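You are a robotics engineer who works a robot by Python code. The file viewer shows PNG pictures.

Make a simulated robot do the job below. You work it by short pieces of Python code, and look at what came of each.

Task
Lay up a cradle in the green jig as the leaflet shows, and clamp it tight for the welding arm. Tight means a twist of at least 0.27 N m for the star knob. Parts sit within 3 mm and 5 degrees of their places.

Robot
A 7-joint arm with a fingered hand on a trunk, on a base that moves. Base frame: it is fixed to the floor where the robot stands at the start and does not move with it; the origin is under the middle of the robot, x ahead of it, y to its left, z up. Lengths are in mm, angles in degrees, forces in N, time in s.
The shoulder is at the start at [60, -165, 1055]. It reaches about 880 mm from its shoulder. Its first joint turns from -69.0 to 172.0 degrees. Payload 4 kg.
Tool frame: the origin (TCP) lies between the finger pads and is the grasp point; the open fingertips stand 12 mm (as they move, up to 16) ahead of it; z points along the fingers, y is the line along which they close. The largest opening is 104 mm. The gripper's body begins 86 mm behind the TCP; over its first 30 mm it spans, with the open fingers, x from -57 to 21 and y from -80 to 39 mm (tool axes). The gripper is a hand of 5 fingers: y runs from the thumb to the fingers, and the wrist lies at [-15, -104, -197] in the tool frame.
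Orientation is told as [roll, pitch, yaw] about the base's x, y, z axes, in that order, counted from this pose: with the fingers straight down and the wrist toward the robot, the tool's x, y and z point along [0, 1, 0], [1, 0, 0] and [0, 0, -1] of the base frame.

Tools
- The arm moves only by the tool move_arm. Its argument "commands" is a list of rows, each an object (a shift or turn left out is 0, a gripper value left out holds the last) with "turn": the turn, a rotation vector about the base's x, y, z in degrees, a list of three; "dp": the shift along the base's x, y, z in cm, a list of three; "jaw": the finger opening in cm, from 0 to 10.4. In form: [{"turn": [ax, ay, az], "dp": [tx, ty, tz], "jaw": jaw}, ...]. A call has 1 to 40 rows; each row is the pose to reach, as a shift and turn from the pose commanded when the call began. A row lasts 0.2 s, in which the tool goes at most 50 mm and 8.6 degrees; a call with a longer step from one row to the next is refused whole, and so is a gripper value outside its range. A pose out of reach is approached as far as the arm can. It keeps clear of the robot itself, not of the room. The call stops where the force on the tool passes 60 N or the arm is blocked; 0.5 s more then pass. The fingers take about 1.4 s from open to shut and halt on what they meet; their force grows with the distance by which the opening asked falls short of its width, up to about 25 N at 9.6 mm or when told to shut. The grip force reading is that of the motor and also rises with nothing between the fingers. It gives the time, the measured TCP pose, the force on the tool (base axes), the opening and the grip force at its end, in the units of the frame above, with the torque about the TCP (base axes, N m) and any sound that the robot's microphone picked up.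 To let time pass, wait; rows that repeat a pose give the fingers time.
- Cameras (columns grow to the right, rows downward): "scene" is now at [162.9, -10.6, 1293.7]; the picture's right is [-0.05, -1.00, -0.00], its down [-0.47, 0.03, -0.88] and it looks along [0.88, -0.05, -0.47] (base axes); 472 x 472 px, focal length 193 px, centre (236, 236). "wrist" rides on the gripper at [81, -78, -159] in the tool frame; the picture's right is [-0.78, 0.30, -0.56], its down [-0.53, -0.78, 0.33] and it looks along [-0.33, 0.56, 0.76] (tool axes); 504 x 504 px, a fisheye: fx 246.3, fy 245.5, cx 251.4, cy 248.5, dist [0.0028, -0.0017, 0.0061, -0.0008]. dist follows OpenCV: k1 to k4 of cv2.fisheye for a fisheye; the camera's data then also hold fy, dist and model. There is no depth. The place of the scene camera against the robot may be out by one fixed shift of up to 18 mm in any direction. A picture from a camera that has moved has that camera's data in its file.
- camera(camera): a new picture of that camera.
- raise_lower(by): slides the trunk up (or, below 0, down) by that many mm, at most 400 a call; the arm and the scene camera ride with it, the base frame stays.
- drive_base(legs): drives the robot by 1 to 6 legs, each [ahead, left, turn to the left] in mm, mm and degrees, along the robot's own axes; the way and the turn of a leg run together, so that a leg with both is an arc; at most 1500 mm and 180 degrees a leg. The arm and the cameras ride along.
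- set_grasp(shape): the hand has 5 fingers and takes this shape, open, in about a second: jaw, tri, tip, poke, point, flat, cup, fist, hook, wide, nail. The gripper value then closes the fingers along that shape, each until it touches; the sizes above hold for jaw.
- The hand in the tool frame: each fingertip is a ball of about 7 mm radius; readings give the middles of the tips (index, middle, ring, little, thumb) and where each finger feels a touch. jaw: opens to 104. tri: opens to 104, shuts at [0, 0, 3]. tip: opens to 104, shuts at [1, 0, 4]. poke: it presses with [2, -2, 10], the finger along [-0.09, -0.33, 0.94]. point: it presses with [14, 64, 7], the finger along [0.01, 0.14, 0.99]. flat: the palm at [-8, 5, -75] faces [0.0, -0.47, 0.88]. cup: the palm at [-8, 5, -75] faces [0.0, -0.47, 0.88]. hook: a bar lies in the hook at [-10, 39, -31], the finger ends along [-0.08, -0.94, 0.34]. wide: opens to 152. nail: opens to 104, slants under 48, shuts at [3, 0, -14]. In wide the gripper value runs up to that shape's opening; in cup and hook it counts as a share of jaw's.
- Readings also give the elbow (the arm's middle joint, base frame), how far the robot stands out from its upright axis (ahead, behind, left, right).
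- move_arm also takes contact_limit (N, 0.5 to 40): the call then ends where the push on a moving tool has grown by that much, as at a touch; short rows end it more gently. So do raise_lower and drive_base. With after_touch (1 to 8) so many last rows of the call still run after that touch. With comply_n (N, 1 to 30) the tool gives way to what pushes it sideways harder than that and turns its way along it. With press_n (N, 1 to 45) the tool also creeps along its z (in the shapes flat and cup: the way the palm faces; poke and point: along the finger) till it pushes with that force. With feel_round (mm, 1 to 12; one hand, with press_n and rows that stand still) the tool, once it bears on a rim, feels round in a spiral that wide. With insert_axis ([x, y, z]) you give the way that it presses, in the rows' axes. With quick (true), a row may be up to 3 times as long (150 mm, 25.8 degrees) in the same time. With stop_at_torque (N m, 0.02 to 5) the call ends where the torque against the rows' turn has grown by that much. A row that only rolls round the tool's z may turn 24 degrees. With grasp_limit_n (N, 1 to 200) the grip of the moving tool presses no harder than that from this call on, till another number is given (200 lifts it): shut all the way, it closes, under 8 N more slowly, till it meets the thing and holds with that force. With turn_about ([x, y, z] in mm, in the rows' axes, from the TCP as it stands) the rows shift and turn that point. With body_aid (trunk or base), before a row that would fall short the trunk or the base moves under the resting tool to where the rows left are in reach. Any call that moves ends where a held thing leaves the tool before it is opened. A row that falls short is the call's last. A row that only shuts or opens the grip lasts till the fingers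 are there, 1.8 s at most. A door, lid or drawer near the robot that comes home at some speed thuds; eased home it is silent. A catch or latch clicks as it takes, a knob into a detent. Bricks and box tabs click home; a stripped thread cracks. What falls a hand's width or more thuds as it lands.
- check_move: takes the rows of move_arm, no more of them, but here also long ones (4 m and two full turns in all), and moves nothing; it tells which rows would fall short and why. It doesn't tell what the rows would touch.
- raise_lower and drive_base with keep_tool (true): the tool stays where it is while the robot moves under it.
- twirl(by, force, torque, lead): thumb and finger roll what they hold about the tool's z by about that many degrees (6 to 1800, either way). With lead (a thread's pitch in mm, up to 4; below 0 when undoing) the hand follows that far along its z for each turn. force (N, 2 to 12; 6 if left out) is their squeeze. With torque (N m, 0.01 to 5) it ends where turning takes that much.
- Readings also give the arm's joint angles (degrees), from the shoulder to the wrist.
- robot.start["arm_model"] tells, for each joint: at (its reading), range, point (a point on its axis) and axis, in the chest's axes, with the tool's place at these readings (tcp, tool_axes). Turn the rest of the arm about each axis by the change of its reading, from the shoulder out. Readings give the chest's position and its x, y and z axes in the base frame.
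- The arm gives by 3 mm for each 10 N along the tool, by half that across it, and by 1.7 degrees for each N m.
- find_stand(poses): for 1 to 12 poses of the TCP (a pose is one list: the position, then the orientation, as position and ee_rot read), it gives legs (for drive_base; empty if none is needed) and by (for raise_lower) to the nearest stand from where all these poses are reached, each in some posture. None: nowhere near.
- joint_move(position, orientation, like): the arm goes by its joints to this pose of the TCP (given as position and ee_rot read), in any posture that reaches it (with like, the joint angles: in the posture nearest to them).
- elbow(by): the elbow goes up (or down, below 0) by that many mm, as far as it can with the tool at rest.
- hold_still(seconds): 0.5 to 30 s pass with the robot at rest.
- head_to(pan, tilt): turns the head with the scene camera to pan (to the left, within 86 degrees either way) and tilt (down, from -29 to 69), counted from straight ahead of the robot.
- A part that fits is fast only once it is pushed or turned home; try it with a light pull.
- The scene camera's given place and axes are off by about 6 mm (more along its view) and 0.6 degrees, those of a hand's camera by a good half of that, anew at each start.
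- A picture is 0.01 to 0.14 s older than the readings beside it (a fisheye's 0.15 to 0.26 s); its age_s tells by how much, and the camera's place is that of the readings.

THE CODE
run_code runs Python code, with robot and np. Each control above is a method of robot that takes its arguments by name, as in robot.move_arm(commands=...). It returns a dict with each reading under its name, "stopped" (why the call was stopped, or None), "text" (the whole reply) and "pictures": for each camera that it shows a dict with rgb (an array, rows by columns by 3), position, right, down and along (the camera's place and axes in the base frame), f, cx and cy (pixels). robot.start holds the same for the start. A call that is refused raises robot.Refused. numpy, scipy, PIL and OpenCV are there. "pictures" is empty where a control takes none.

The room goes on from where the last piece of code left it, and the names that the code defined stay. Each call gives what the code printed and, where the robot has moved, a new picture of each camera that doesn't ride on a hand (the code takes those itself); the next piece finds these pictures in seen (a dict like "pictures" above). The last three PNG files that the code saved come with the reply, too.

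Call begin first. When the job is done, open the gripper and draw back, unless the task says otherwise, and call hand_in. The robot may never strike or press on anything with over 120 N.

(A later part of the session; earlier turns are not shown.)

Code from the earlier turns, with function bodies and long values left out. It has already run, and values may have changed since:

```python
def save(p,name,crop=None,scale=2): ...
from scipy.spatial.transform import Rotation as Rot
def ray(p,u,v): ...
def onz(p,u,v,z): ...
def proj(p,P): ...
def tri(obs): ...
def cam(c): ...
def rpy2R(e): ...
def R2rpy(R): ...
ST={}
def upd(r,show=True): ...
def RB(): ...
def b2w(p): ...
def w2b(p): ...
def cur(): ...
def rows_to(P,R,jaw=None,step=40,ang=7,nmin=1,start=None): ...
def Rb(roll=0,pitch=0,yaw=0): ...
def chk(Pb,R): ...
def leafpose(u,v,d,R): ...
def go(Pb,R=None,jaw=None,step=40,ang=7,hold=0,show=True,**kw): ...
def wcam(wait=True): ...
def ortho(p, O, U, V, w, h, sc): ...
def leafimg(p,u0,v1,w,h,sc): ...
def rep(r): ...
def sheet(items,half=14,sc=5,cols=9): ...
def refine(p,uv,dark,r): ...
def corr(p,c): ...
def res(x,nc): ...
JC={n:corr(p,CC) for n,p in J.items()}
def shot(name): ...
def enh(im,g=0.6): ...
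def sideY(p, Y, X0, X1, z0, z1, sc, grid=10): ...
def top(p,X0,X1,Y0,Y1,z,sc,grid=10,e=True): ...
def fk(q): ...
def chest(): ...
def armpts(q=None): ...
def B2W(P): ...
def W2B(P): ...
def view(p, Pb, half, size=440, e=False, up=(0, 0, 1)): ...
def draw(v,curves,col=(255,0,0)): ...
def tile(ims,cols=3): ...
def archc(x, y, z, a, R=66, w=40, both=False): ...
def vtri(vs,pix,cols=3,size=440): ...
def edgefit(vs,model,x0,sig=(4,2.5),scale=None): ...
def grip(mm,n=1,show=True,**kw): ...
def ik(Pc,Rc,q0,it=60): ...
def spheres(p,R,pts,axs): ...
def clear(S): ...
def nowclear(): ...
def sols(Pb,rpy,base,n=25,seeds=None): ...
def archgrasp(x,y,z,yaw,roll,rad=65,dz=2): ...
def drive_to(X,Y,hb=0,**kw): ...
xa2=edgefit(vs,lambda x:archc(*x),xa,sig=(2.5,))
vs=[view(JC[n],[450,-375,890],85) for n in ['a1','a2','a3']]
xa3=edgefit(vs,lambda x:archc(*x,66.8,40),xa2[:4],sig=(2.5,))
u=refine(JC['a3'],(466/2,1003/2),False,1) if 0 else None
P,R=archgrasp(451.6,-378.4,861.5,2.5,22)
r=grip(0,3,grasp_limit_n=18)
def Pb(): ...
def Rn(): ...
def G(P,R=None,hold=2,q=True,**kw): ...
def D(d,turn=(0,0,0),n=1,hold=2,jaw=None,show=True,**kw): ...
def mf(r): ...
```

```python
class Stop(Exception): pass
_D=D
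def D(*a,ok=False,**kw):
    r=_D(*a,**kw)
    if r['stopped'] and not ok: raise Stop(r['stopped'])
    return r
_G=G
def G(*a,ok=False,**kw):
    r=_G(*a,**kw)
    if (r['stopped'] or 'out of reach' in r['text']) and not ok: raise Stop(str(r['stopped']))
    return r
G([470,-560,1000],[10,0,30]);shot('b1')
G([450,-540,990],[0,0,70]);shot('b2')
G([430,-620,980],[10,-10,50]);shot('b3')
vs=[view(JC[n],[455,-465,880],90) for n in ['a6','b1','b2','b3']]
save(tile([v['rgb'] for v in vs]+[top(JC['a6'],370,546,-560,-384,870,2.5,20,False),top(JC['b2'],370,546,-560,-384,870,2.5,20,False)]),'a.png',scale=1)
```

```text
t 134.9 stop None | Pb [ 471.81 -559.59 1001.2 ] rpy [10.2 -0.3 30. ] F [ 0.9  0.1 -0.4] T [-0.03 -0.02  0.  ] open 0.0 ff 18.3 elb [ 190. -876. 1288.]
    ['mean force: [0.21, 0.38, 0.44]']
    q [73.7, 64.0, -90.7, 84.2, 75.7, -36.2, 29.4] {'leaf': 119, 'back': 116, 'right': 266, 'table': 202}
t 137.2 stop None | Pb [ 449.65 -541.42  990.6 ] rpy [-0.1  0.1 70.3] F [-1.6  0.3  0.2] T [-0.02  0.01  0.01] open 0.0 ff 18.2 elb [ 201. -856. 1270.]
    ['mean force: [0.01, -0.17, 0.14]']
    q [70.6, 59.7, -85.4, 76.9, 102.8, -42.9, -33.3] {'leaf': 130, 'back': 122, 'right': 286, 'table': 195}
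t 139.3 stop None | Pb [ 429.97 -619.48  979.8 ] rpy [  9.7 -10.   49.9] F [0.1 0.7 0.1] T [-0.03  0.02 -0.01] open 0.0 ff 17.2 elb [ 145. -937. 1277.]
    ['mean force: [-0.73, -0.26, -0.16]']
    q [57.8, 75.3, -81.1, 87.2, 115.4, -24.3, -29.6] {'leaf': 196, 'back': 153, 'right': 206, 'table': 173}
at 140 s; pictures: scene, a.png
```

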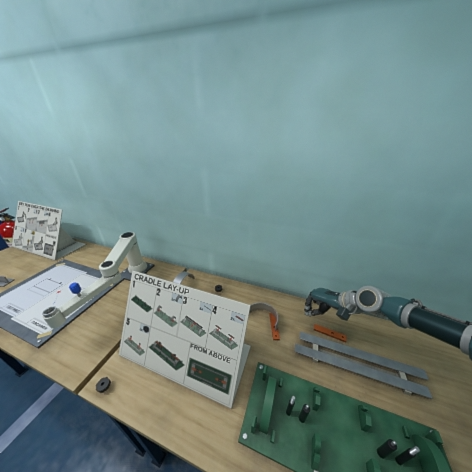

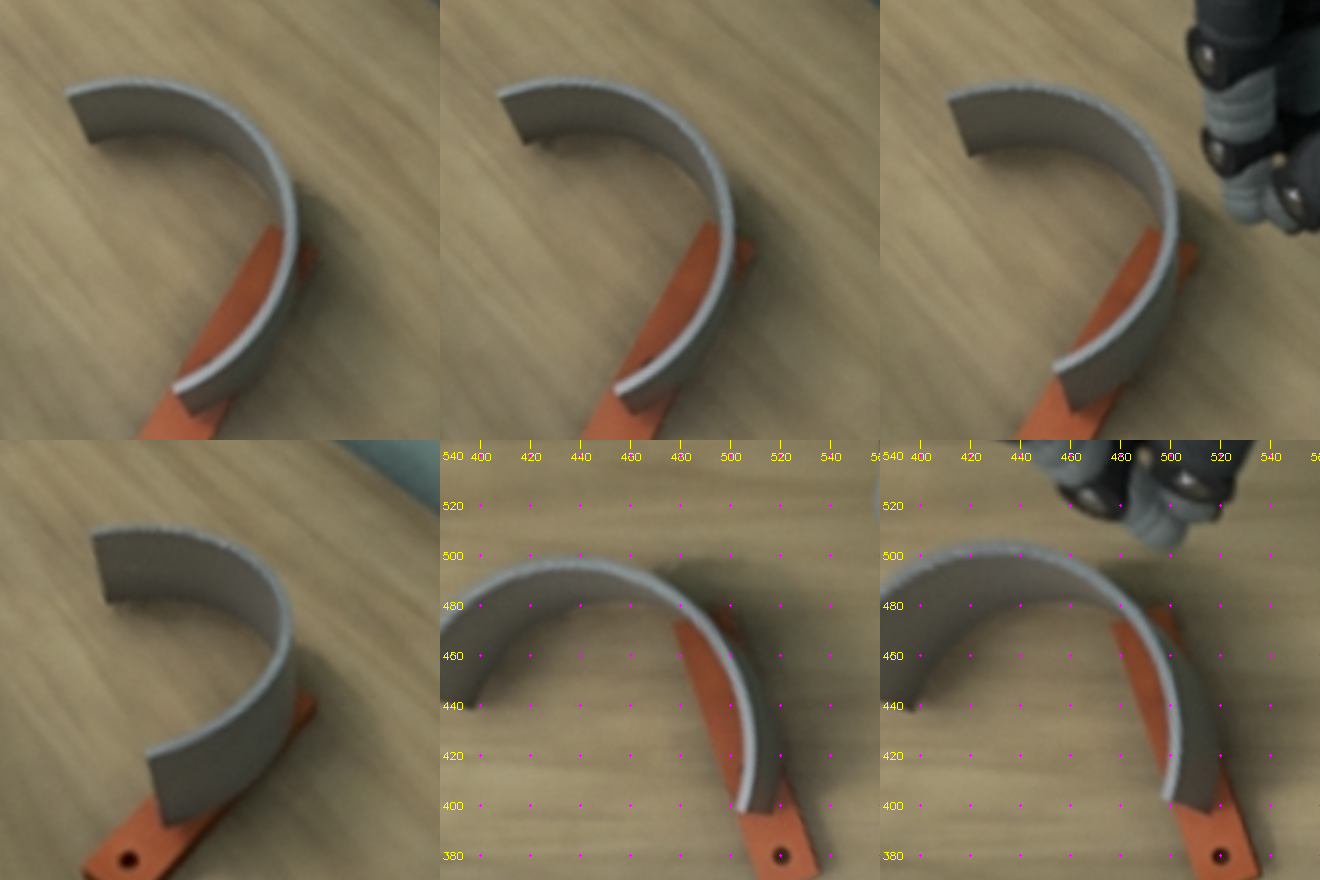

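```python
def archg(c,M,R=66.8,w=40,th=4,parts='all'):
    # M columns: axis, span, crown direction
    t=np.linspace(0,np.pi,40);ax,sp,cr=M.T
    e=lambda s,r: np.array(c)+s*w/2*ax+r*np.cos(t)[:,None]*sp+r*np.sin(t)[:,None]*cr
    if parts=='top': return [e(1,R),e(1,R-th)]
    o=[e(1,R),e(1,R-th),e(-1,R-th/2)]
    return o+[np.array([e(1,R-th/2)[i],e(-1,R-th/2)[i]]) for i in(0,-1)]
def Mly(yaw,rx,ry): return Rot.from_euler('zxy',[yaw,rx,ry],degrees=True).as_matrix()@np.array([[0,0,1],[0,-1,0],[1,0,0.]]).T
print(vtri(vs,[(67,94),(500,94),(949,100),(93,536)]),vtri(vs,[(175,388),(617,390),(1055,369),(148,757)]))
print(vtri(vs,[(92,142),(524,143),(969,155),(107,602)]),vtri(vs,[(193,413),(636,414),(1074,408),(167,826)]))
xl=edgefit(vs,lambda x:archg(x[:3],Mly(*x[3:6]),th=x[6],parts='top'),[420,-453,886,-18,-4,-1,4],sig=(3,1.5),scale=[1,1,1,1,1,1,.3]);print(xl)
save(tile([draw(v,archg(xl[:3],Mly(*xl[3:6]),th=xl[6])) for v in vs],2),'a.png',scale=1.3)
```

```text
(array([ 439.08, -387.5 ,  899.45]), np.float64(3.1)) (array([ 395.09, -510.86,  908.16]), np.float64(2.6))
(array([ 439.86, -393.11,  864.55]), np.float64(2.8)) (array([ 397.35, -516.26,  872.51]), np.float64(2.2))
[ 417.69 -451.1   886.11  -19.24   -3.99   -2.45    4.46]
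at 140 s; pictures: a.png
```

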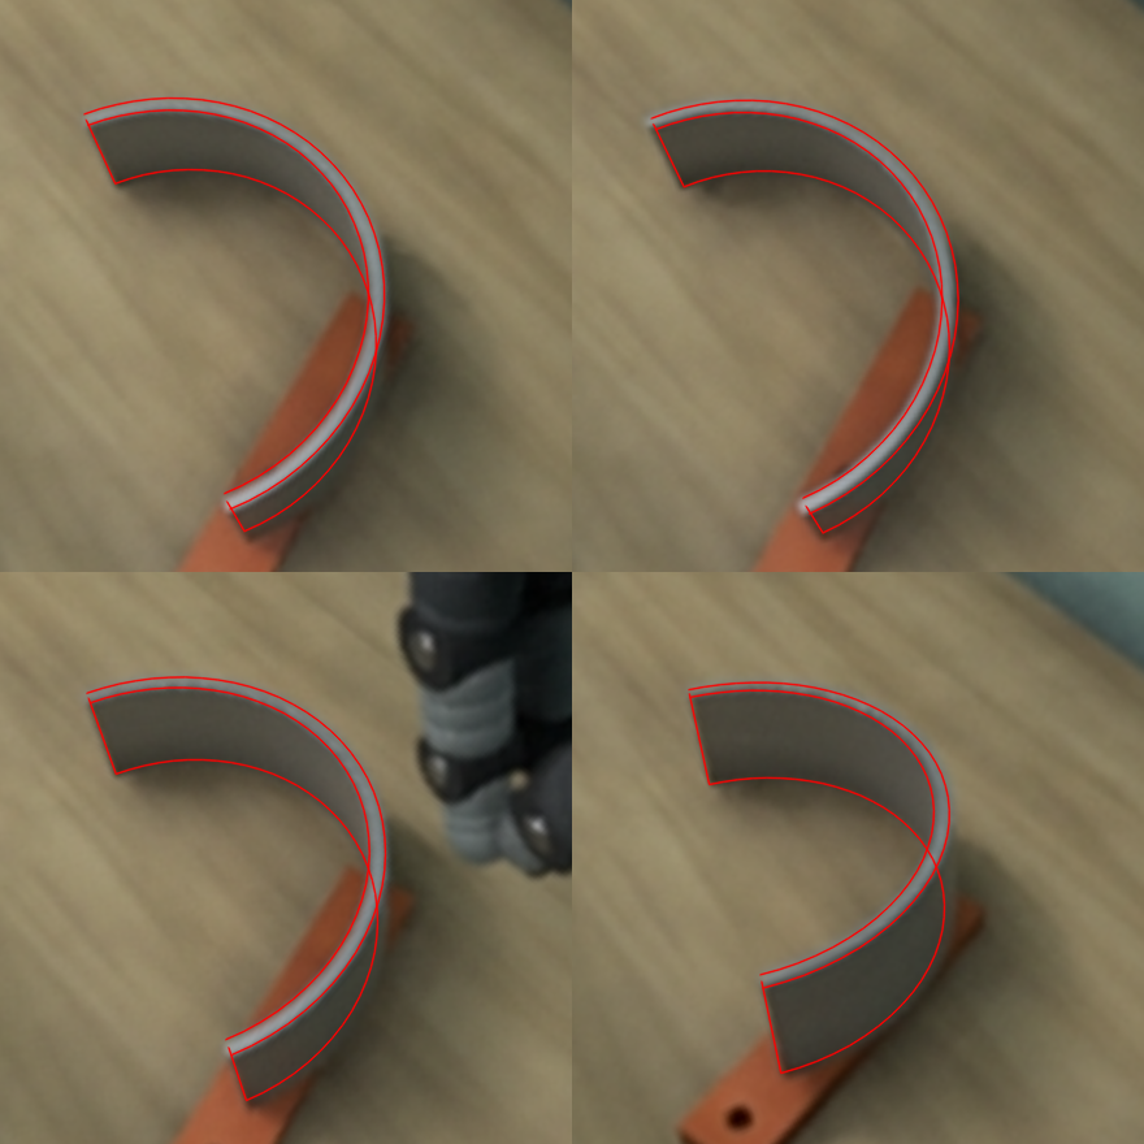

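```python
M=Mly(*xl[3:6]);ax_,sp_,cr_=M.T
Rg=np.array([np.cross(cr_,-ax_),cr_,-ax_]).T;print(R2rpy(Rg))
Pg=xl[:3]+64.8*cr_+6.5*ax_;print(Pg)
G([470,-580,1000],[0,0,0],jaw=30)
G(Pg+ax_*70+[0,-30,0],Rg)
G(Pg+ax_*40,Rg,step=12)
shot('b4')
G(Pg,Rg,step=8,contact_limit=4)
shot('b5')
save(tile([draw(view(JC[n],Pg,80,size=600),archg(xl[:3],M)) for n in['b4','b5']],2),'a.png',scale=1)
```

```text
[ -2.97  -3.63 -19.23]
[ 478.47 -471.95  896.69]
t 142.0 stop None | Pb [ 470.9  -581.38 1000.6 ] rpy [ 0.2 -0.1  0.2] F [-0.3  0.5 -0.1] T [ 0.01 -0.04  0.01] open 27.9 ff 0.0 elb [ 202. -861. 1278.]
    ['mean force: [0.0, -0.37, 0.08]']
    q [73.5, 60.5, -89.5, 92.1, 44.0, -62.5, 75.8] {'leaf': 94, 'back': 138, 'right': 282, 'table': 206}
t 144.2 stop None | Pb [ 475.93 -494.45  966.4 ] rpy [ -2.9  -3.4 -19.5] F [-0.5  1.  -0.5] T [ 0.03 -0.03  0.04] open 27.9 ff 0.1 elb [ 232. -741. 1240.]
    ['mean force: [0.05, 0.08, 0.17]']
    q [70.9, 38.9, -88.8, 76.3, 36.6, -80.6, 95.8] {'leaf': 28, 'back': 140, 'right': 403, 'table': 168}
t 145.7 stop None | Pb [ 473.99 -470.02  936.  ] rpy [ -3.2  -3.8 -18.8] F [-0.1  0.6 -0.1] T [0.01 0.01 0.02] open 27.9 ff 0.1 elb [ 226. -709. 1228.]
    ['mean force: [-0.22, 0.0, -0.18]']
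    q [69.1, 33.3, -90.4, 69.7, 35.0, -77.9, 97.4] {'leaf': 27, 'back': 140, 'right': 433, 'table': 139}
t 148.4 stop None | Pb [ 479.38 -471.56  896.  ] rpy [ -3.4  -3.8 -19.3] F [1.1 0.5 0.2] T [ 0.01 -0.    0.01] open 27.9 ff 0.2 elb [ 223. -696. 1205.]
    ['mean force: [0.35, -0.07, 0.05]']
    q [65.5, 30.3, -90.4, 62.9, 33.2, -73.4, 97.9] {'leaf': 48, 'back': 137, 'right': 444, 'table': 98}
at 149 s; pictures: scene, a.png
```

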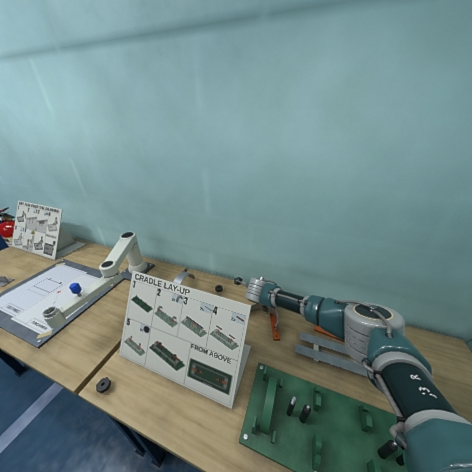

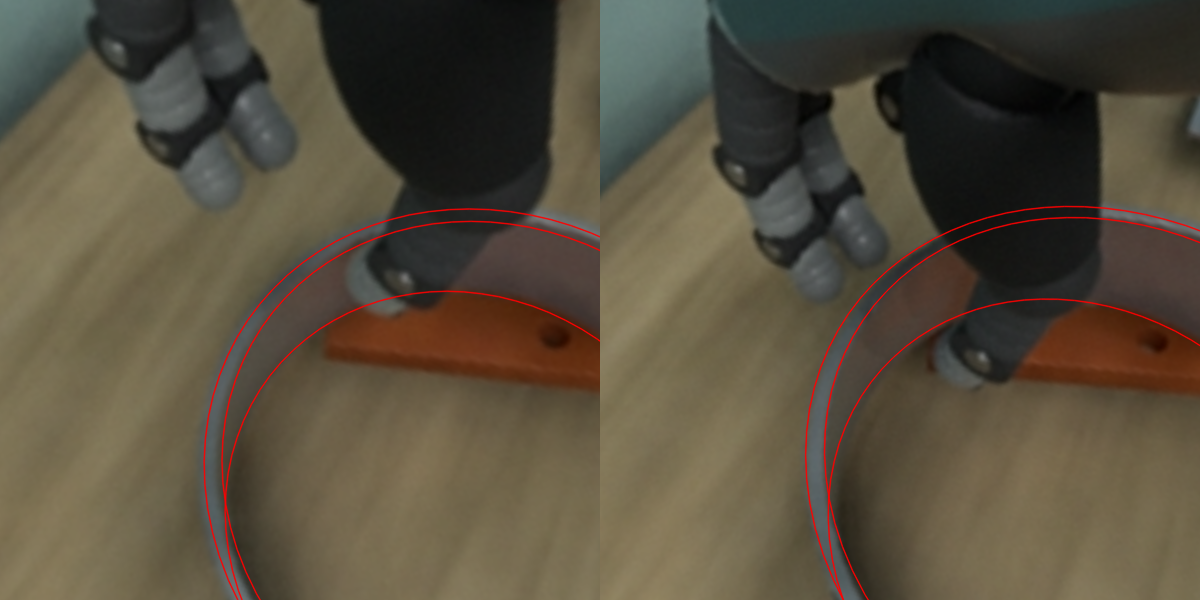

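```python
grip(10,2)
r=grip(0,3,grasp_limit_n=200)
shot('b6')
D([0,0,15],n=5,hold=4);shot('b7')
for i in range(2): rep(upd(robot.hold_still(seconds=2),False))
shot('b8')
save(tile([draw(view(JC[n],Pg+[-30,10,-5],100),archg(xl[:3],M)) for n in['b6','b7','b8']],3),'a.png',scale=1)
```

```text
t 150.2 stop None | Pb [ 479.54 -471.71  896.2 ] rpy [ -3.4  -3.8 -19.3] F [-0.7 -0.6  0.4] T [0.02 0.03 0.01] open 9.8 ff 0.0 elb [ 223. -696. 1205.]
    ['mean force: [0.08, 0.15, 0.09]']
   tips [[8.7, 13.0, 3.2], [-8.5, 12.4, 3.3], [-24.6, -6.8, -54.3], [-36.2, -8.0, -61.8], [-0.3, -12.3, 2.3]]
t 151.7 stop None | Pb [ 479.35 -471.66  895.7 ] rpy [ -3.4  -3.8 -19.3] F [-0.4  0.5  0.1] T [-0.03 -0.02 -0.02] open 0.0 ff 25.5 elb [ 223. -696. 1205.]
    ['mean force: [-0.01, 0.02, -0.05]', 'touch: [[11.6, -1.5, 3.2], [-6.0, 1.5, 3.3], -, -, [2.0, -3.2, 2.6]]']
   tips [[13.3, 2.4, 3.8], [-6.6, 5.2, 2.9], [-24.9, -6.9, -61.9], [-35.4, -7.2, -67.2], [0.9, -7.9, 1.8]]
t 154.3 stop None | Pb [ 479.99 -470.91  913.3 ] rpy [ -2.9  -3.5 -19.4] F [ 0.2  0.4 -2.4] T [-0.05 -0.06 -0.03] open 0.0 ff 25.1 elb [ 224. -702. 1216.]
    ['mean force: [-0.21, -0.12, -2.5]', 'touch: [[10.5, -0.2, 3.8], [-6.4, 0.4, 2.5], -, -, [1.9, -3.6, 1.7]]']
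t 156.9 stop None | Pb [ 480.12 -470.85  913.3 ] rpy [ -3.   -3.4 -19.4] F [-0.4 -0.8 -2.6] T [-0.04 -0.06  0.02] open 0.0 ff 25.0 elb [ 224. -702. 1216.]
    ['mean force: [-0.12, -0.05, -2.56]', 'touch: [[11.0, -0.5, 3.5], [-6.7, 0.5, 3.3], -, -, [3.1, -3.7, 1.5]]']
t 158.9 stop None | Pb [ 480.06 -471.04  913.2 ] rpy [ -3.   -3.4 -19.4] F [ 0.1  0.1 -2.2] T [-0.04 -0.04  0.03] open 0.0 ff 25.0 elb [ 224. -702. 1216.]
    ['mean force: [0.15, -0.16, -2.55]', 'touch: [[7.5, 1.6, 5.2], [-6.3, -1.4, 3.1], -, -, [3.1, -3.4, 1.4]]']
at 160 s; pictures: scene, a.png
```

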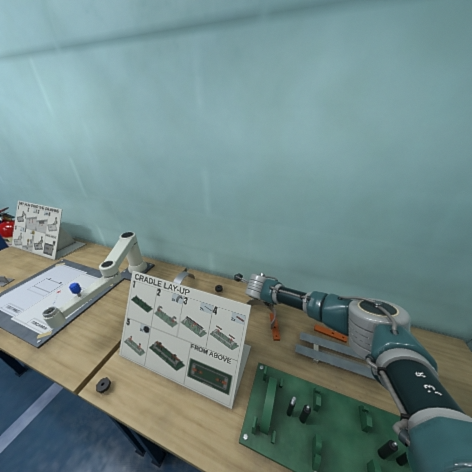

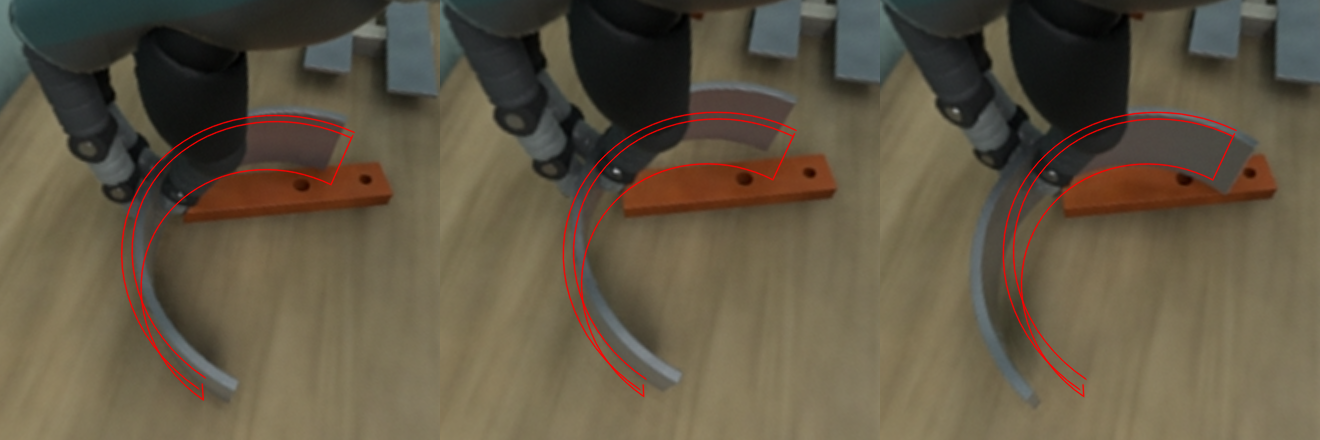

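```python
print(ST['fingertips'])
r=D([0,0,-18],n=6,hold=2,contact_limit=3,ok=True)
print(r['fingertips'])
shot('b9')
print(ST['fingertips'],ST.get('touch'))
save(tile([draw(view(JC[n],Pg+[-30,10,-5],100,size=600),archg(xl[:3],M)) for n in['b8','b9']],2),'a.png',scale=1)
```

```text
[[6.3, 5.8, 4.7], [-7.3, 3.8, 3.2], [-24.4, -5.5, -65.7], [-36.6, -6.5, -70.5], [4.1, -6.8, 2.2]]
t 161.5 stop stopped in row 7: the force on the tool changed by as much as was asked; the commanded pose now lies on the row's line, as far along as the tool got | Pb [ 481.2  -470.03  896.1 ] rpy [ -3.   -3.4 -19.5] F [-0.2 -0.1 -2.2] T [-0.01 -0.05  0.01] open 0.0 ff 25.1 elb [ 222. -699. 1211.]
    ['touch: [[6.3, 1.1, 4.1], [-13.1, 1.6, 4.1], -, -, [-3.6, -2.7, 2.4]]', "stopped in row 7: the force on the tool changed by as much as was asked; the commanded pose now lies on the row's line, as far along as the tool got"]
[[8.1, 5.0, 4.8], [-12.1, 7.4, 4.0], [-24.4, -5.5, -65.7], [-36.6, -6.5, -70.5], [-3.7, -6.2, 0.9]]
[[10.3, 4.5, 3.8], [-8.9, 7.8, 4.0], [-24.4, -5.5, -65.7], [-36.6, -6.5, -70.5], [-3.0, -6.1, 0.8]] [[7.9, 0.5, 3.7], [-8.2, 2.9, 3.3], None, None, [-2.8, -1.3, 1.4]]
at 162 s; pictures: scene, a.png
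```

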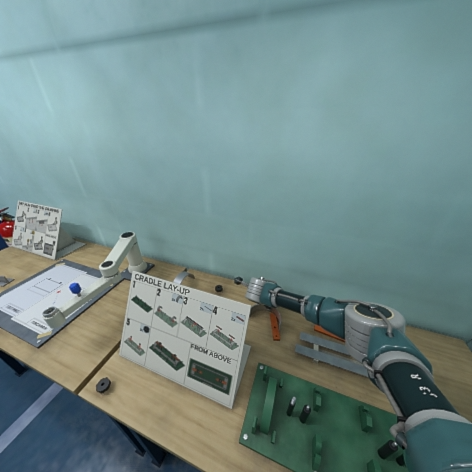

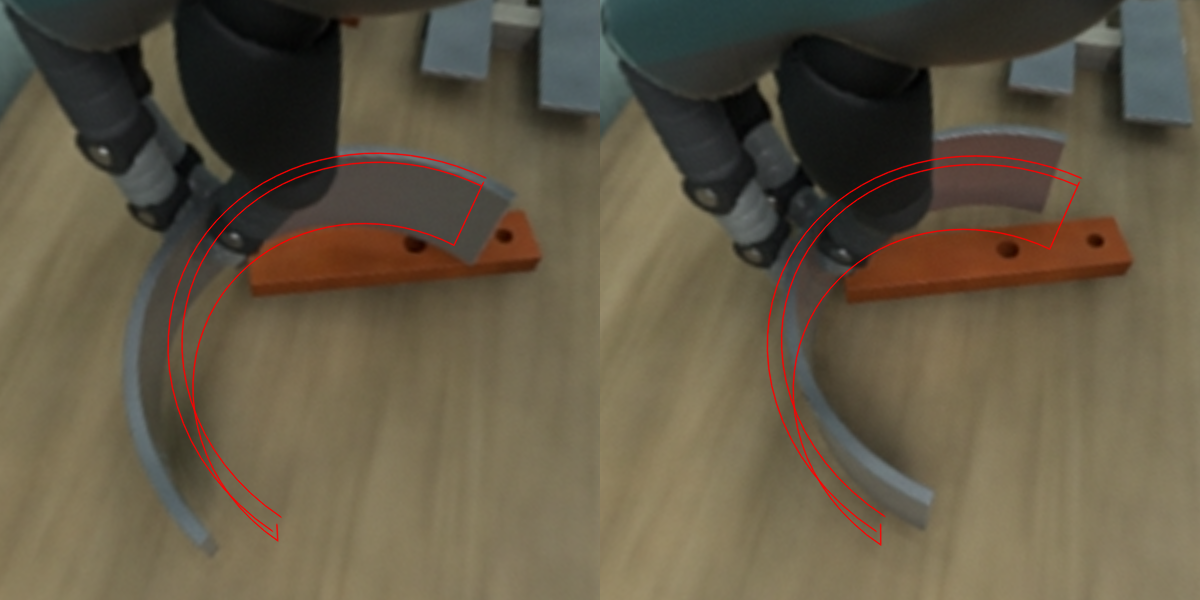

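```python
def samp(n=6,lim=None,jaw=None):
    for i in range(n):
        kw={} if lim is None or i else dict(grasp_limit_n=lim)
        row={'dp':[0,0,0]}
        if jaw is not None: row['jaw']=jaw/10
        r=upd(robot.move_arm(commands=[row],**kw),False)
        t=np.array(r['fingertips'])
        print(r['time_s'],r['stopped'],'op',r['opening'],'ff',r['finger_force'],'F',r['ft_force'],'T',r['ft_torque'],t[0],t[1],t[4],[x for x in r.get('touch',[]) if x])
samp(4)
print('--12');samp(7,12)
```

```text
162.8 None op 0.0 ff 25.4 F [0.5, -0.1, -2.4] T [-0.01, -0.08, -0.04] [8.2 4.8 3.6] [-8.9  7.8  4. ] [-2.8 -5.4  1.7] [[7.1, 0.7, 3.7], [-7.8, 2.0, 4.0], [-1.5, -1.8, 1.5]]
163.5 None op 0.0 ff 24.4 F [-0.3, 0.1, -2.4] T [0.02, -0.06, 0.0] [10.6  4.3  3.4] [-6.9  6.8  4.3] [-1.1 -6.9  1.2] [[9.1, -1.0, 4.2], [-7.9, 3.3, 4.3], [-1.7, -1.5, 2.1]]
164.2 None op 0.0 ff 24.9 F [-0.1, 0.1, -3.4] T [-0.02, -0.03, 0.02] [11.5  2.8  3.7] [-6.9  6.8  4.3] [-1.1 -6.7  2.1] [[10.4, -0.5, 3.8], [-8.0, 1.2, 3.6], [0.0, -2.6, 2.5]]
164.5 None op 0.0 ff 24.8 F [-0.1, 0.6, -2.8] T [0.01, -0.07, 0.08] [9.2 3.8 4. ] [-8.   6.4  3.8] [-0.7 -6.   1.7] [[8.2, -0.1, 3.9], [-8.4, 1.9, 4.1], [-0.5, -1.7, 1.8]]
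--12
165.2 None op 0.0 ff 13.8 F [0.3, 0.2, -1.8] T [0.0, -0.01, 0.08] [9.1 4.  3.9] [-11.4   5.1   1.9] [ 2.3 -8.7  2.1] [[8.8, -0.8, 4.1], [-10.8, 0.8, 2.6], [1.7, -4.0, 1.9]]
165.7 None op 0.0 ff 12.5 F [1.4, -1.1, -0.2] T [0.0, -0.03, 0.06] [9.5 5.  3.9] [-9.   6.1  3.8] [ 2.3 -8.7  2.1] [[8.4, -0.3, 5.1], [-9.3, 1.8, 4.3], [3.3, -3.5, 1.6]]
166.0 None op 0.3 ff 12.2 F [0.4, 0.1, -1.1] T [-0.03, -0.05, 0.03] [9.5 5.  3.9] [-9.   6.1  3.8] [ 2.3 -8.7  2.1] [[8.1, 0.4, 3.8], [-8.3, 2.2, 4.2], [3.4, -2.9, 2.6]]
166.3 None op 0.2 ff 11.3 F [0.1, -0.1, -0.8] T [-0.03, -0.01, 0.06] [9.5 5.  3.9] [-9.   7.4  3.4] [ 2.3 -8.7  2.1] [[7.9, 0.1, 4.3], [-7.3, 2.2, 5.3], [3.1, -2.6, 1.8]]
166.8 None op 0.2 ff 11.6 F [1.0, 0.2, -0.8] T [0.01, 0.0, 0.04] [9.5 5.  3.9] [-9.2  5.8  3.7] [ 2.3 -8.7  2.1] [[7.4, 0.8, 3.0], [-8.0, 2.2, 4.3], [1.5, -2.5, 2.1]]
167.4 None op 0.3 ff 12.2 F [0.0, 0.9, -0.6] T [-0.05, -0.02, 0.06] [9.5 5.  3.9] [-9.2  5.8  3.7] [ 1.4 -6.8  2.1] [[8.2, 0.0, 3.8], [-8.8, 1.9, 3.4], [2.1, -2.7, 2.1]]
167.7 None op 0.3 ff 12.2 F [0.2, -0.8, -0.8] T [-0.05, -0.02, 0.0] [9.5 5.  3.9] [-9.2  5.8  3.7] [ 1.4 -6.8  2.1] [[8.1, 0.9, 3.5], [-9.3, 1.8, 3.8], [1.8, -2.6, 2.7]]
at 168 s; pictures: scene
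```

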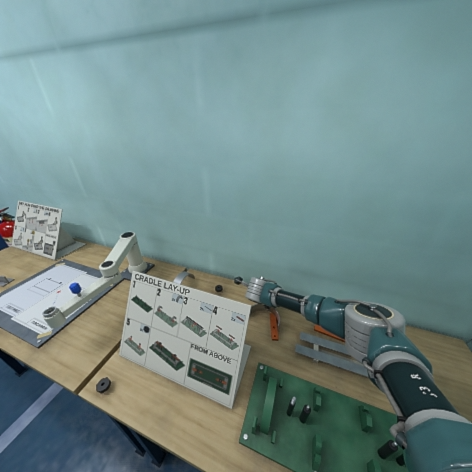

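```python
shot('c1')
D([0,0,12],n=4,hold=1);samp(3);shot('c2')
D([0,0,13],n=4,hold=1);samp(5);shot('c3')
save(tile([draw(view(JC[n],Pg+[-30,10,-5],100),archg(xl[:3],M)) for n in['c1','c2','c3']],3),'a.png',scale=1)
robot.head_to(pan=-25,tilt=30)
save(view(cam('scene'),Pg+[-30,10,25],150,600)['rgb'],'b.png',scale=1)
```

```text
t 169.5 stop None | Pb [ 480.   -471.23  908.9 ] rpy [ -2.9  -3.6 -19.4] F [-0.  -0.1 -2.4] T [ 0.   -0.05  0.05] open 1.1 ff 12.0 elb [ 227. -701. 1213.]
    ['touch: [[7.6, 0.2, 4.8], [-9.4, 1.2, 3.9], -, -, [0.6, -4.4, 1.1]]']
169.8 None op 1.0 ff 11.8 F [0.2, 0.2, -2.3] T [-0.02, -0.06, -0.04] [9.5 5.  3.9] [-9.2  4.5  3.3] [ 1.4 -8.7  2.4] [[8.1, -0.2, 5.5], [-9.9, 1.1, 3.9], [0.4, -3.3, 0.9]]
170.1 None op 0.6 ff 12.4 F [-0.2, -0.4, -2.9] T [-0.01, -0.05, 0.06] [8.3 4.  4. ] [-9.4  6.   2.8] [ 1.5 -9.1  3.2] [[9.7, 0.5, 4.7], [-7.3, 1.0, 5.1], [0.8, -3.9, 1.5]]
170.4 None op 0.6 ff 12.1 F [1.3, -0.9, -2.5] T [-0.01, -0.08, 0.01] [8.3 4.  4. ] [-9.4  6.   2.8] [ 1.5 -9.1  3.2] [[9.2, 0.5, 4.6], [-8.0, 1.2, 3.7], [0.9, -4.4, 0.9]]
t 172.1 stop None | Pb [ 480.88 -471.08  921.9 ] rpy [ -3.   -3.5 -19.4] F [ 1.2  0.4 -1.8] T [-0.   -0.04  0.  ] open 0.4 ff 12.5 elb [ 223. -706. 1219.]
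    ['touch: [[8.0, 0.5, 4.5], [-8.4, 0.2, 5.2], -, -, [-0.2, -4.7, 1.4]]']
172.7 None op 0.4 ff 12.1 F [0.2, -0.1, -1.2] T [0.02, -0.06, 0.01] [8.3 4.  4. ] [-9.4  6.   2.8] [ 0.4 -8.9  2.7] [[8.3, 0.9, 4.6], [-7.6, 1.5, 5.2], [-0.4, -4.1, 1.5]]
173.0 None op 0.4 ff 12.0 F [0.6, 0.9, -2.7] T [0.0, -0.03, 0.05] [8.3 4.  4. ] [-9.4  6.   2.8] [ 0.4 -8.9  2.7] [[8.2, 0.4, 4.4], [-8.0, 1.6, 5.5], [0.0, -2.9, 1.3]]
173.3 None op 0.4 ff 12.0 F [0.2, -0.8, -3.1] T [-0.03, -0.06, 0.02] [8.3 4.  4. ] [-9.4  6.   2.8] [ 0.4 -8.9  2.7] [[7.9, -0.2, 4.7], [-7.9, 1.3, 5.0], [-0.3, -4.1, 1.1]]
173.6 None op 0.4 ff 12.2 F [0.9, 0.0, -3.2] T [0.01, -0.06, 0.0] [8.3 4.  4. ] [-9.4  6.   2.8] [ 0.4 -8.9  2.7] [[7.3, 0.3, 4.8], [-8.0, 0.2, 5.3], [-0.6, -3.5, 1.0]]
173.9 None op 0.4 ff 11.8 F [-0.5, -0.3, -2.2] T [-0.02, -0.09, 0.04] [8.3 4.  4. ] [-9.4  6.   2.8] [ 0.4 -8.9  2.7] [[8.1, -0.2, 4.6], [-7.9, 1.0, 5.5], [-0.6, -3.9, 1.2]]
at 176 s; pictures: scene, a.png, b.png
```

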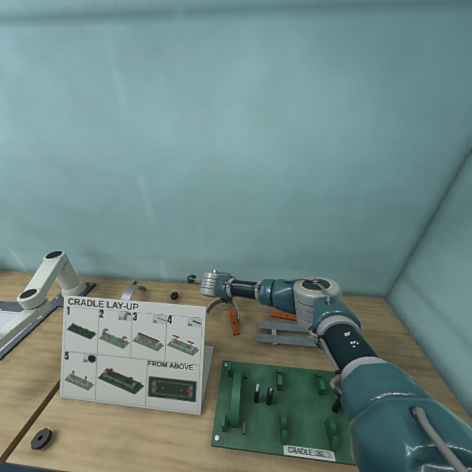

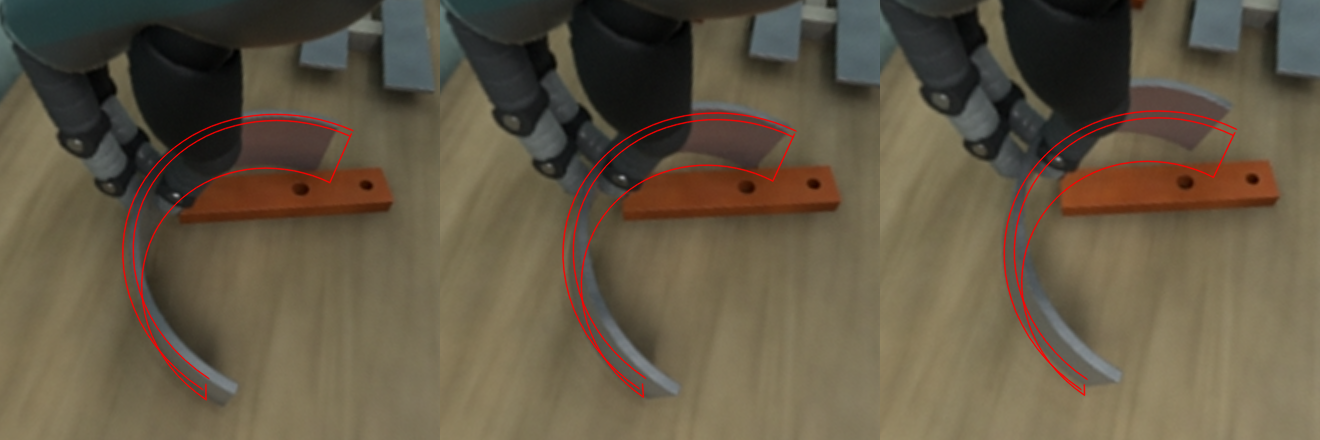

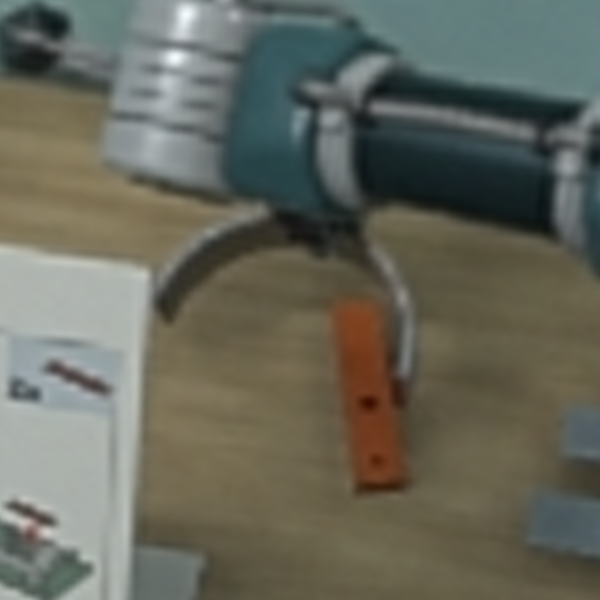

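```python
def toolB(p):
    P,R=p['tcp'];return w2b(P),RB().T@R
A0=np.array([[0,0,-1],[-1,0,0],[0,1,0.]]).T  # axis, span, crown in tool frame
def inhand(x,P,R):
    Mt=Rot.from_rotvec(x[3:6],degrees=True).as_matrix()@A0
    c=np.array(x[:3])-64.8*Mt[:,2]   # x[:3] = crown mid-width, mid-wall point in tool frame
    return P+R@c,R@Mt
def handmask_curves(cs,p,keep):
    return cs
def fit_inhand(p,x0,sig=(5,2.5)):
    P,R=toolB(p);c,M=inhand(x0,P,R);v=view(p,c+M[:,2]*35,95,600)
    def model(x):
        c,M=inhand(x,P,R);t=np.linspace(0,np.pi,60);ax,sp,cr=M.T
        e=lambda s,r: c+s*20*ax+r*np.cos(t)[:,None]*sp+r*np.sin(t)[:,None]*cr
        return [e(1,66.8)[:12],e(1,62.8)[:12],e(-1,62.8)[:12],e(1,62.8)[38:],e(-1,66.8)[42:],e(1,66.8)[38:],np.array([e(1,64.8)[0],e(-1,64.8)[0]]),np.array([e(1,64.8)[-1],e(-1,64.8)[-1]])]
    x=edgefit([v],model,x0,sig=sig,scale=[1.5,1.5,1.5,3,3,3]);return x,draw(v,archg(*inhand(x,P,R))),draw(v,model(x0),(0,255,0))
ims=[]
for n in['c1','c3']:
    x,im,im0=fit_inhand(JC[n],[0,-2,6,-15 if n=='c1' else -20,0,0]);print(x);ims+=[im0,im]
save(tile(ims,2),'a.png',scale=1)
x_,y_,h_=ST['robot x, y, heading'];base=(*w2b([x_,y_,0])[:2],h_-17,ST['chest position'][2])
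for P,rpy in[([490,-420,945],(0,0,45)),([490,-400,945],(0,0,90)),([490,-385,935],(0,-50,90)),([490,-385,930],(0,-50,70))]:
    s_=sols(P,rpy,base,n=10,seeds=[np.array(ST['joint angles'])]);print(rpy,[o[1:] for o in s_[:2]])
```

```text
[ 1.3  -2.21  6.64 -4.79  1.89 -8.63]
[  1.26  -1.66   6.04 -14.84   2.69  -6.99]
(0, 0, 45) [({'leaf': 62, 'back': 96, 'right': 442, 'table': 148}, array([  90.,   32., -133.,   60.,  105.,  -17.,   14.]), array([ 244., -695., 1324.]), np.float64(14.0)), ({'leaf': 61, 'back': 96, 'right': 412, 'table': 148}, array([  77.,   38., -102.,   60.,   81.,  -31.,   16.]), array([ 236., -730., 1267.]), np.float64(45.0))]
(0, 0, 90) [({'leaf': 102, 'back': 60, 'right': 442, 'table': 148}, array([  76.,   14., -145.,    8.,    7.,   61.,   93.]), array([ 215., -601., 1239.]), np.float64(2.0)), ({'leaf': 102, 'back': 60, 'right': 442, 'table': 148}, array([  76.,   14., -145.,    8.,    7.,   61.,   93.]), array([ 215., -601., 1239.]), np.float64(2.0))]
(0, -50, 90) []
(0, -50, 70) [({'leaf': 87, 'back': 103, 'right': 431, 'table': 47}, array([ 43.,  27., -43.,  32., -20.,  47.,  60.]), array([ 166., -711., 1118.]), np.float64(30.0)), ({'leaf': 87, 'back': 103, 'right': 433, 'table': 47}, array([ 42.,  26., -40.,  32., -23.,  47.,  60.]), array([ 164., -709., 1116.]), np.float64(30.0))]
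at 176 s; pictures: a.png
```

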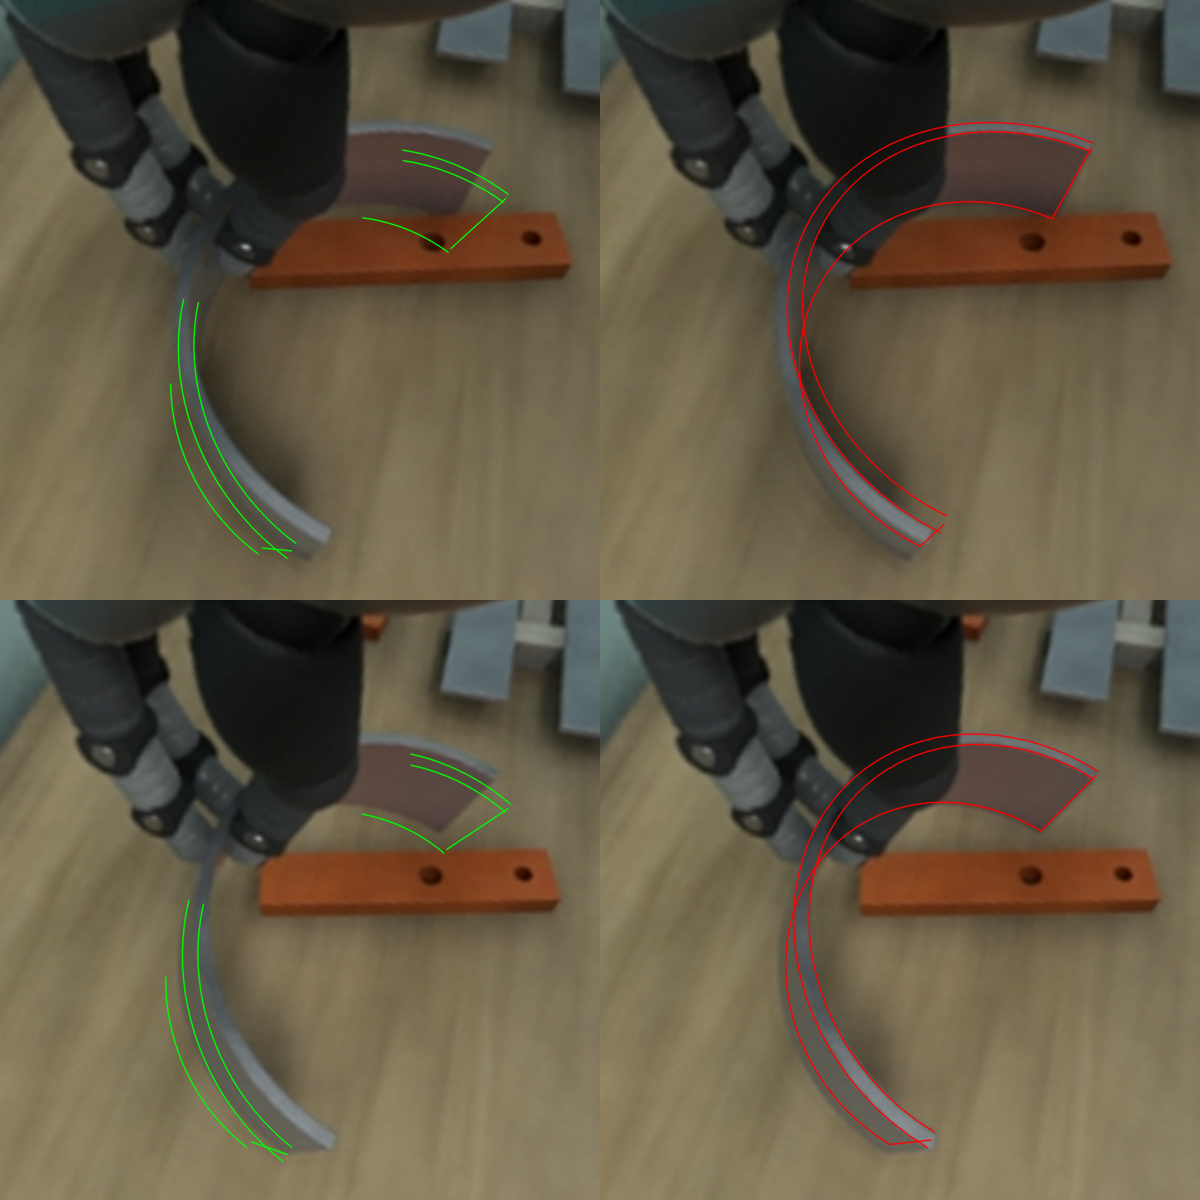

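```python
D([0,-15,12],n=5)
G([478,-470,936],[0,-8,20],step=8,ang=3)
shot('c4');xh,im1,_=fit_inhand(JC['c4'],x);print(xh)
G([475,-410,940],[0,-15,65],step=8,ang=3)
shot('c5');xh,im2,_=fit_inhand(JC['c5'],xh);print(xh)
save(tile([im1,im2],2),'a.png',scale=1)
```

```text
t 177.1 stop None | Pb [ 480.47 -486.12  933.6 ] rpy [ -2.9  -3.5 -19.5] F [ 0.5 -0.5 -3.5] T [ 0.01 -0.08  0.01] open 0.5 ff 11.7 elb [ 227. -724. 1225.]
    ['mean force: [-0.18, 0.25, -2.59]', 'touch: [[8.0, -0.4, 4.4], [-10.3, 1.1, 4.8], -, -, [-0.3, -3.3, 1.3]]']
t 180.5 stop None | Pb [ 478.57 -470.79  936.4 ] rpy [-0.1 -7.9 20. ] F [-0.2  0.2 -2.5] T [-0.   -0.04  0.01] open 0.1 ff 12.0 elb [ 219. -789. 1243.]
    ['mean force: [-0.12, -0.3, -2.64]', 'touch: [[8.1, 0.4, 4.7], [-7.7, 2.2, 4.8], -, -, [-0.5, -4.4, 1.6]]']
    q [69.1, 47.0, -94.7, 80.9, 31.1, -44.7, 74.4] {'leaf': 48, 'back': 136, 'right': 353, 'table': 134}
[  2.07  -1.13   5.54 -15.69   3.71  -7.05]
t 185.5 stop None | Pb [ 474.7  -408.86  938.2 ] rpy [  0.1 -14.9  65. ] F [-0.1  0.3 -3.1] T [ 0.04 -0.   -0.01] open 0.0 ff 11.6 elb [ 245. -703. 1327.]
    ['mean force: [-0.21, 0.29, -2.33]', 'touch: [[8.8, 0.0, 7.2], [-7.7, 2.0, 5.4], -, -, [-0.1, -2.4, 2.8]]']
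    q [90.0, 32.3, -144.5, 62.0, 54.6, 16.6, 55.2] {'leaf': 57, 'back': 112, 'right': 441, 'table': 130}
[  3.94  -0.85   4.65 -14.13   1.3   -5.82]
at 186 s; pictures: scene, a.png
```

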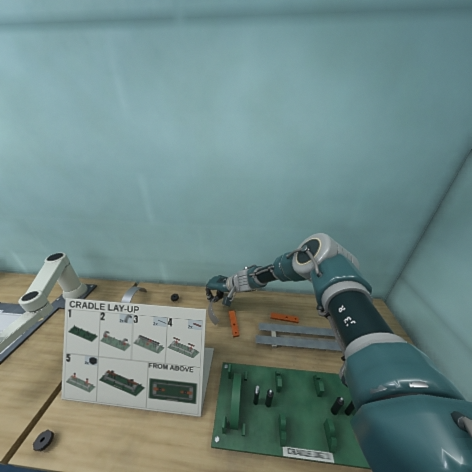

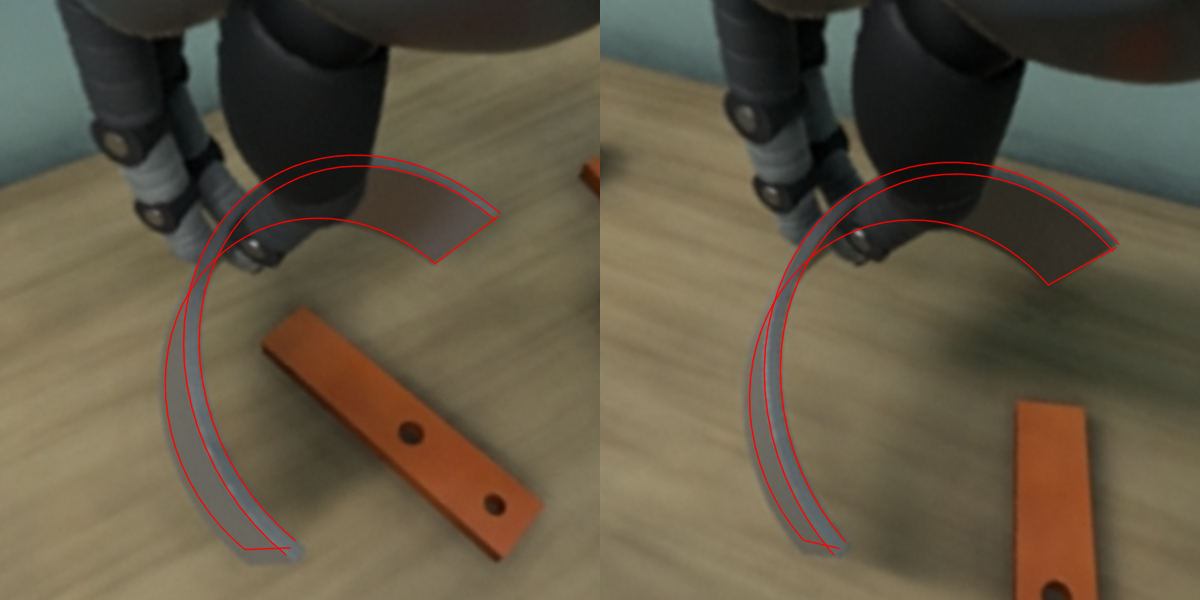

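```python
rep(upd(robot.elbow(by=-80),False));print(ST['joint angles'],nowclear())
chk([475,-400,950],RB()@rpy2R([0,-58,65]))
G([475,-402,948],[0,-38,65],step=8,ang=2.5)
G([475,-400,950],[0,-56,65],step=8,ang=2.5)
shot('c6');xh,im2,_=fit_inhand(JC['c6'],xh);print(xh)
c_,M_=inhand(xh,*toolB(JC['c6']));print(c_,M_,[ (c_+s*20*M_[:,0]+t*65*M_[:,1]) for s in(-1,1) for t in(-1,1)])
save(np.hstack([im2,view(cam('scene'),[450,-480,920],200,600)['rgb']]),'a.png',scale=1)
```

```text
t 188.3 stop None | Pb [ 474.4  -409.18  937.8 ] rpy [  0.2 -14.9  65. ] F [-0.3 -0.4 -1.8] T [ 0.01  0.01 -0.02] open 0.0 ff 12.5 elb [ 227. -760. 1253.]
    ['touch: [[9.3, 1.4, 5.1], [-7.6, 2.2, 5.3], -, -, [-0.1, -2.4, 2.0]]']
[70.9, 42.1, -101.0, 62.0, -48.1, 15.4, 128.9] {'leaf': 57, 'back': 113, 'right': 382, 'table': 129}
every row is in reach
fingertips at the last pose, as now bent (base frame): [[1030.0, -342.0, 954.0], [1048.0, -344.0, 955.0], [1056.0, -410.0, 983.0], [1067.0, -417.0, 984.0], [1039.0, -352.0, 944.0]]
t 191.0 stop None | Pb [ 474.86 -401.16  948.3 ] rpy [ -0.1 -38.3  65.1] F [-1.   0.5 -1.7] T [ 0.01 -0.01 -0.02] open 0.0 ff 12.5 elb [ 160. -787. 1138.]
    ['mean force: [-0.17, 0.11, -2.39]', 'touch: [[9.0, 0.4, 5.0], [-7.9, 0.9, 3.9], -, -, [-0.5, -3.4, 1.7]]']
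    q [38.7, 39.3, -50.1, 61.2, -34.2, 21.4, 83.8] {'leaf': 73, 'back': 126, 'right': 357, 'table': 108}
t 193.7 stop None | Pb [ 474.59 -400.35  952.3 ] rpy [ -0.2 -55.7  65. ] F [-0.6  0.2 -2. ] T [-0.01 -0.03  0.01] open 0.0 ff 12.5 elb [ 123. -751. 1089.]
    ['mean force: [-0.11, -0.23, -2.62]', 'touch: [[9.3, 0.1, 4.8], [-7.6, 1.5, 3.7], -, -, [0.4, -2.8, 2.3]]']
    q [29.9, 27.8, -27.0, 50.1, -25.2, 39.2, 58.2] {'leaf': 71, 'back': 131, 'right': 396, 'table': 49}
[ 3.45 -1.47  5.09 -8.16  3.56 -6.48]
[ 467.25 -424.39  890.18] [[-0.32  0.94  0.09]
 [-0.84 -0.32  0.44]
 [ 0.44  0.07  0.89]] [array([ 412.22, -386.7 ,  876.89]), array([ 534.98, -428.55,  885.76]), array([ 399.51, -420.23,  894.6 ]), array([ 522.27, -462.09,  903.47])]
at 194 s; pictures: scene, a.png
```

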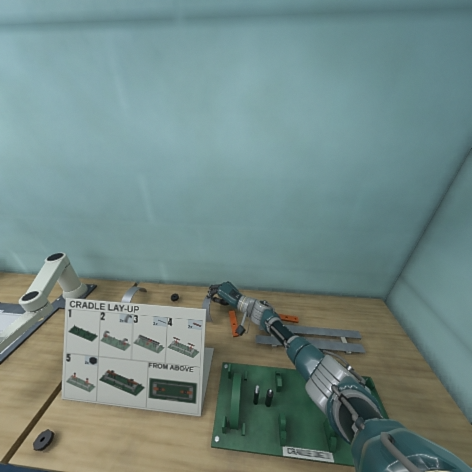

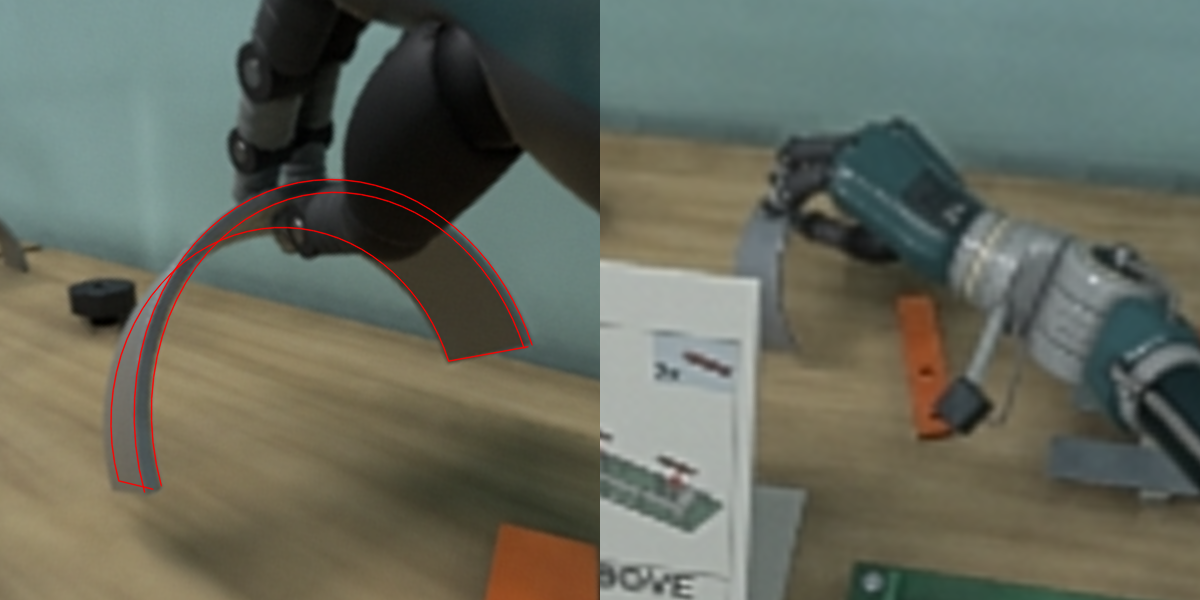

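```python
for i in range(8):
    r=D([0,0,-3 if i else -9],n=2 if i else 5,hold=3,show=False);f=mf(r);print(Pb(),f,r['ft_torque'])
    if f[2]>0.3: break
shot('c7');xh,im1,_=fit_inhand(JC['c7'],xh);print(xh)
c_,M_=inhand(xh,*toolB(JC['c7']));print(c_,M_,[ (c_+s*20*M_[:,0]+t*65*M_[:,1]) for s in(-1,1) for t in(-1,1)]);print(nowclear())
save(im1,'a.png',scale=1)
```

```text
[ 475.69 -400.16  942.1 ] [-0.02  0.13 -2.82] [0.02, -0.06, -0.01]
[ 474.64 -401.2   939.8 ] [-0.12 -0.23 -2.67] [-0.01, 0.01, 0.01]
[ 475.26 -400.87  937.1 ] [ 0.21  0.17 -2.55] [0.01, -0.01, -0.02]
[ 474.82 -400.94  934.4 ] [ 0.   -0.02 -2.52] [0.01, 0.05, 0.04]
[ 474.54 -399.81  931.4 ] [0.14 0.2  0.2 ] [0.01, 0.03, 0.0]
[ 475.17 -399.48  929.2 ] [1.89 1.28 4.63] [0.05, -0.03, 0.02]
[ 6.76 -2.    4.05 -5.51 -1.18 -4.52]
[ 461.61 -424.37  868.28] [[-0.39  0.91  0.13]
 [-0.79 -0.4   0.46]
 [ 0.47  0.08  0.88]] [array([ 410.17, -382.31,  853.83]), array([ 528.67, -434.82,  863.85]), array([ 394.56, -413.93,  872.7 ]), array([ 513.06, -466.44,  882.73])]
{'leaf': 71, 'back': 129, 'right': 414, 'table': 26}
at 203 s; pictures: scene, a.png
```

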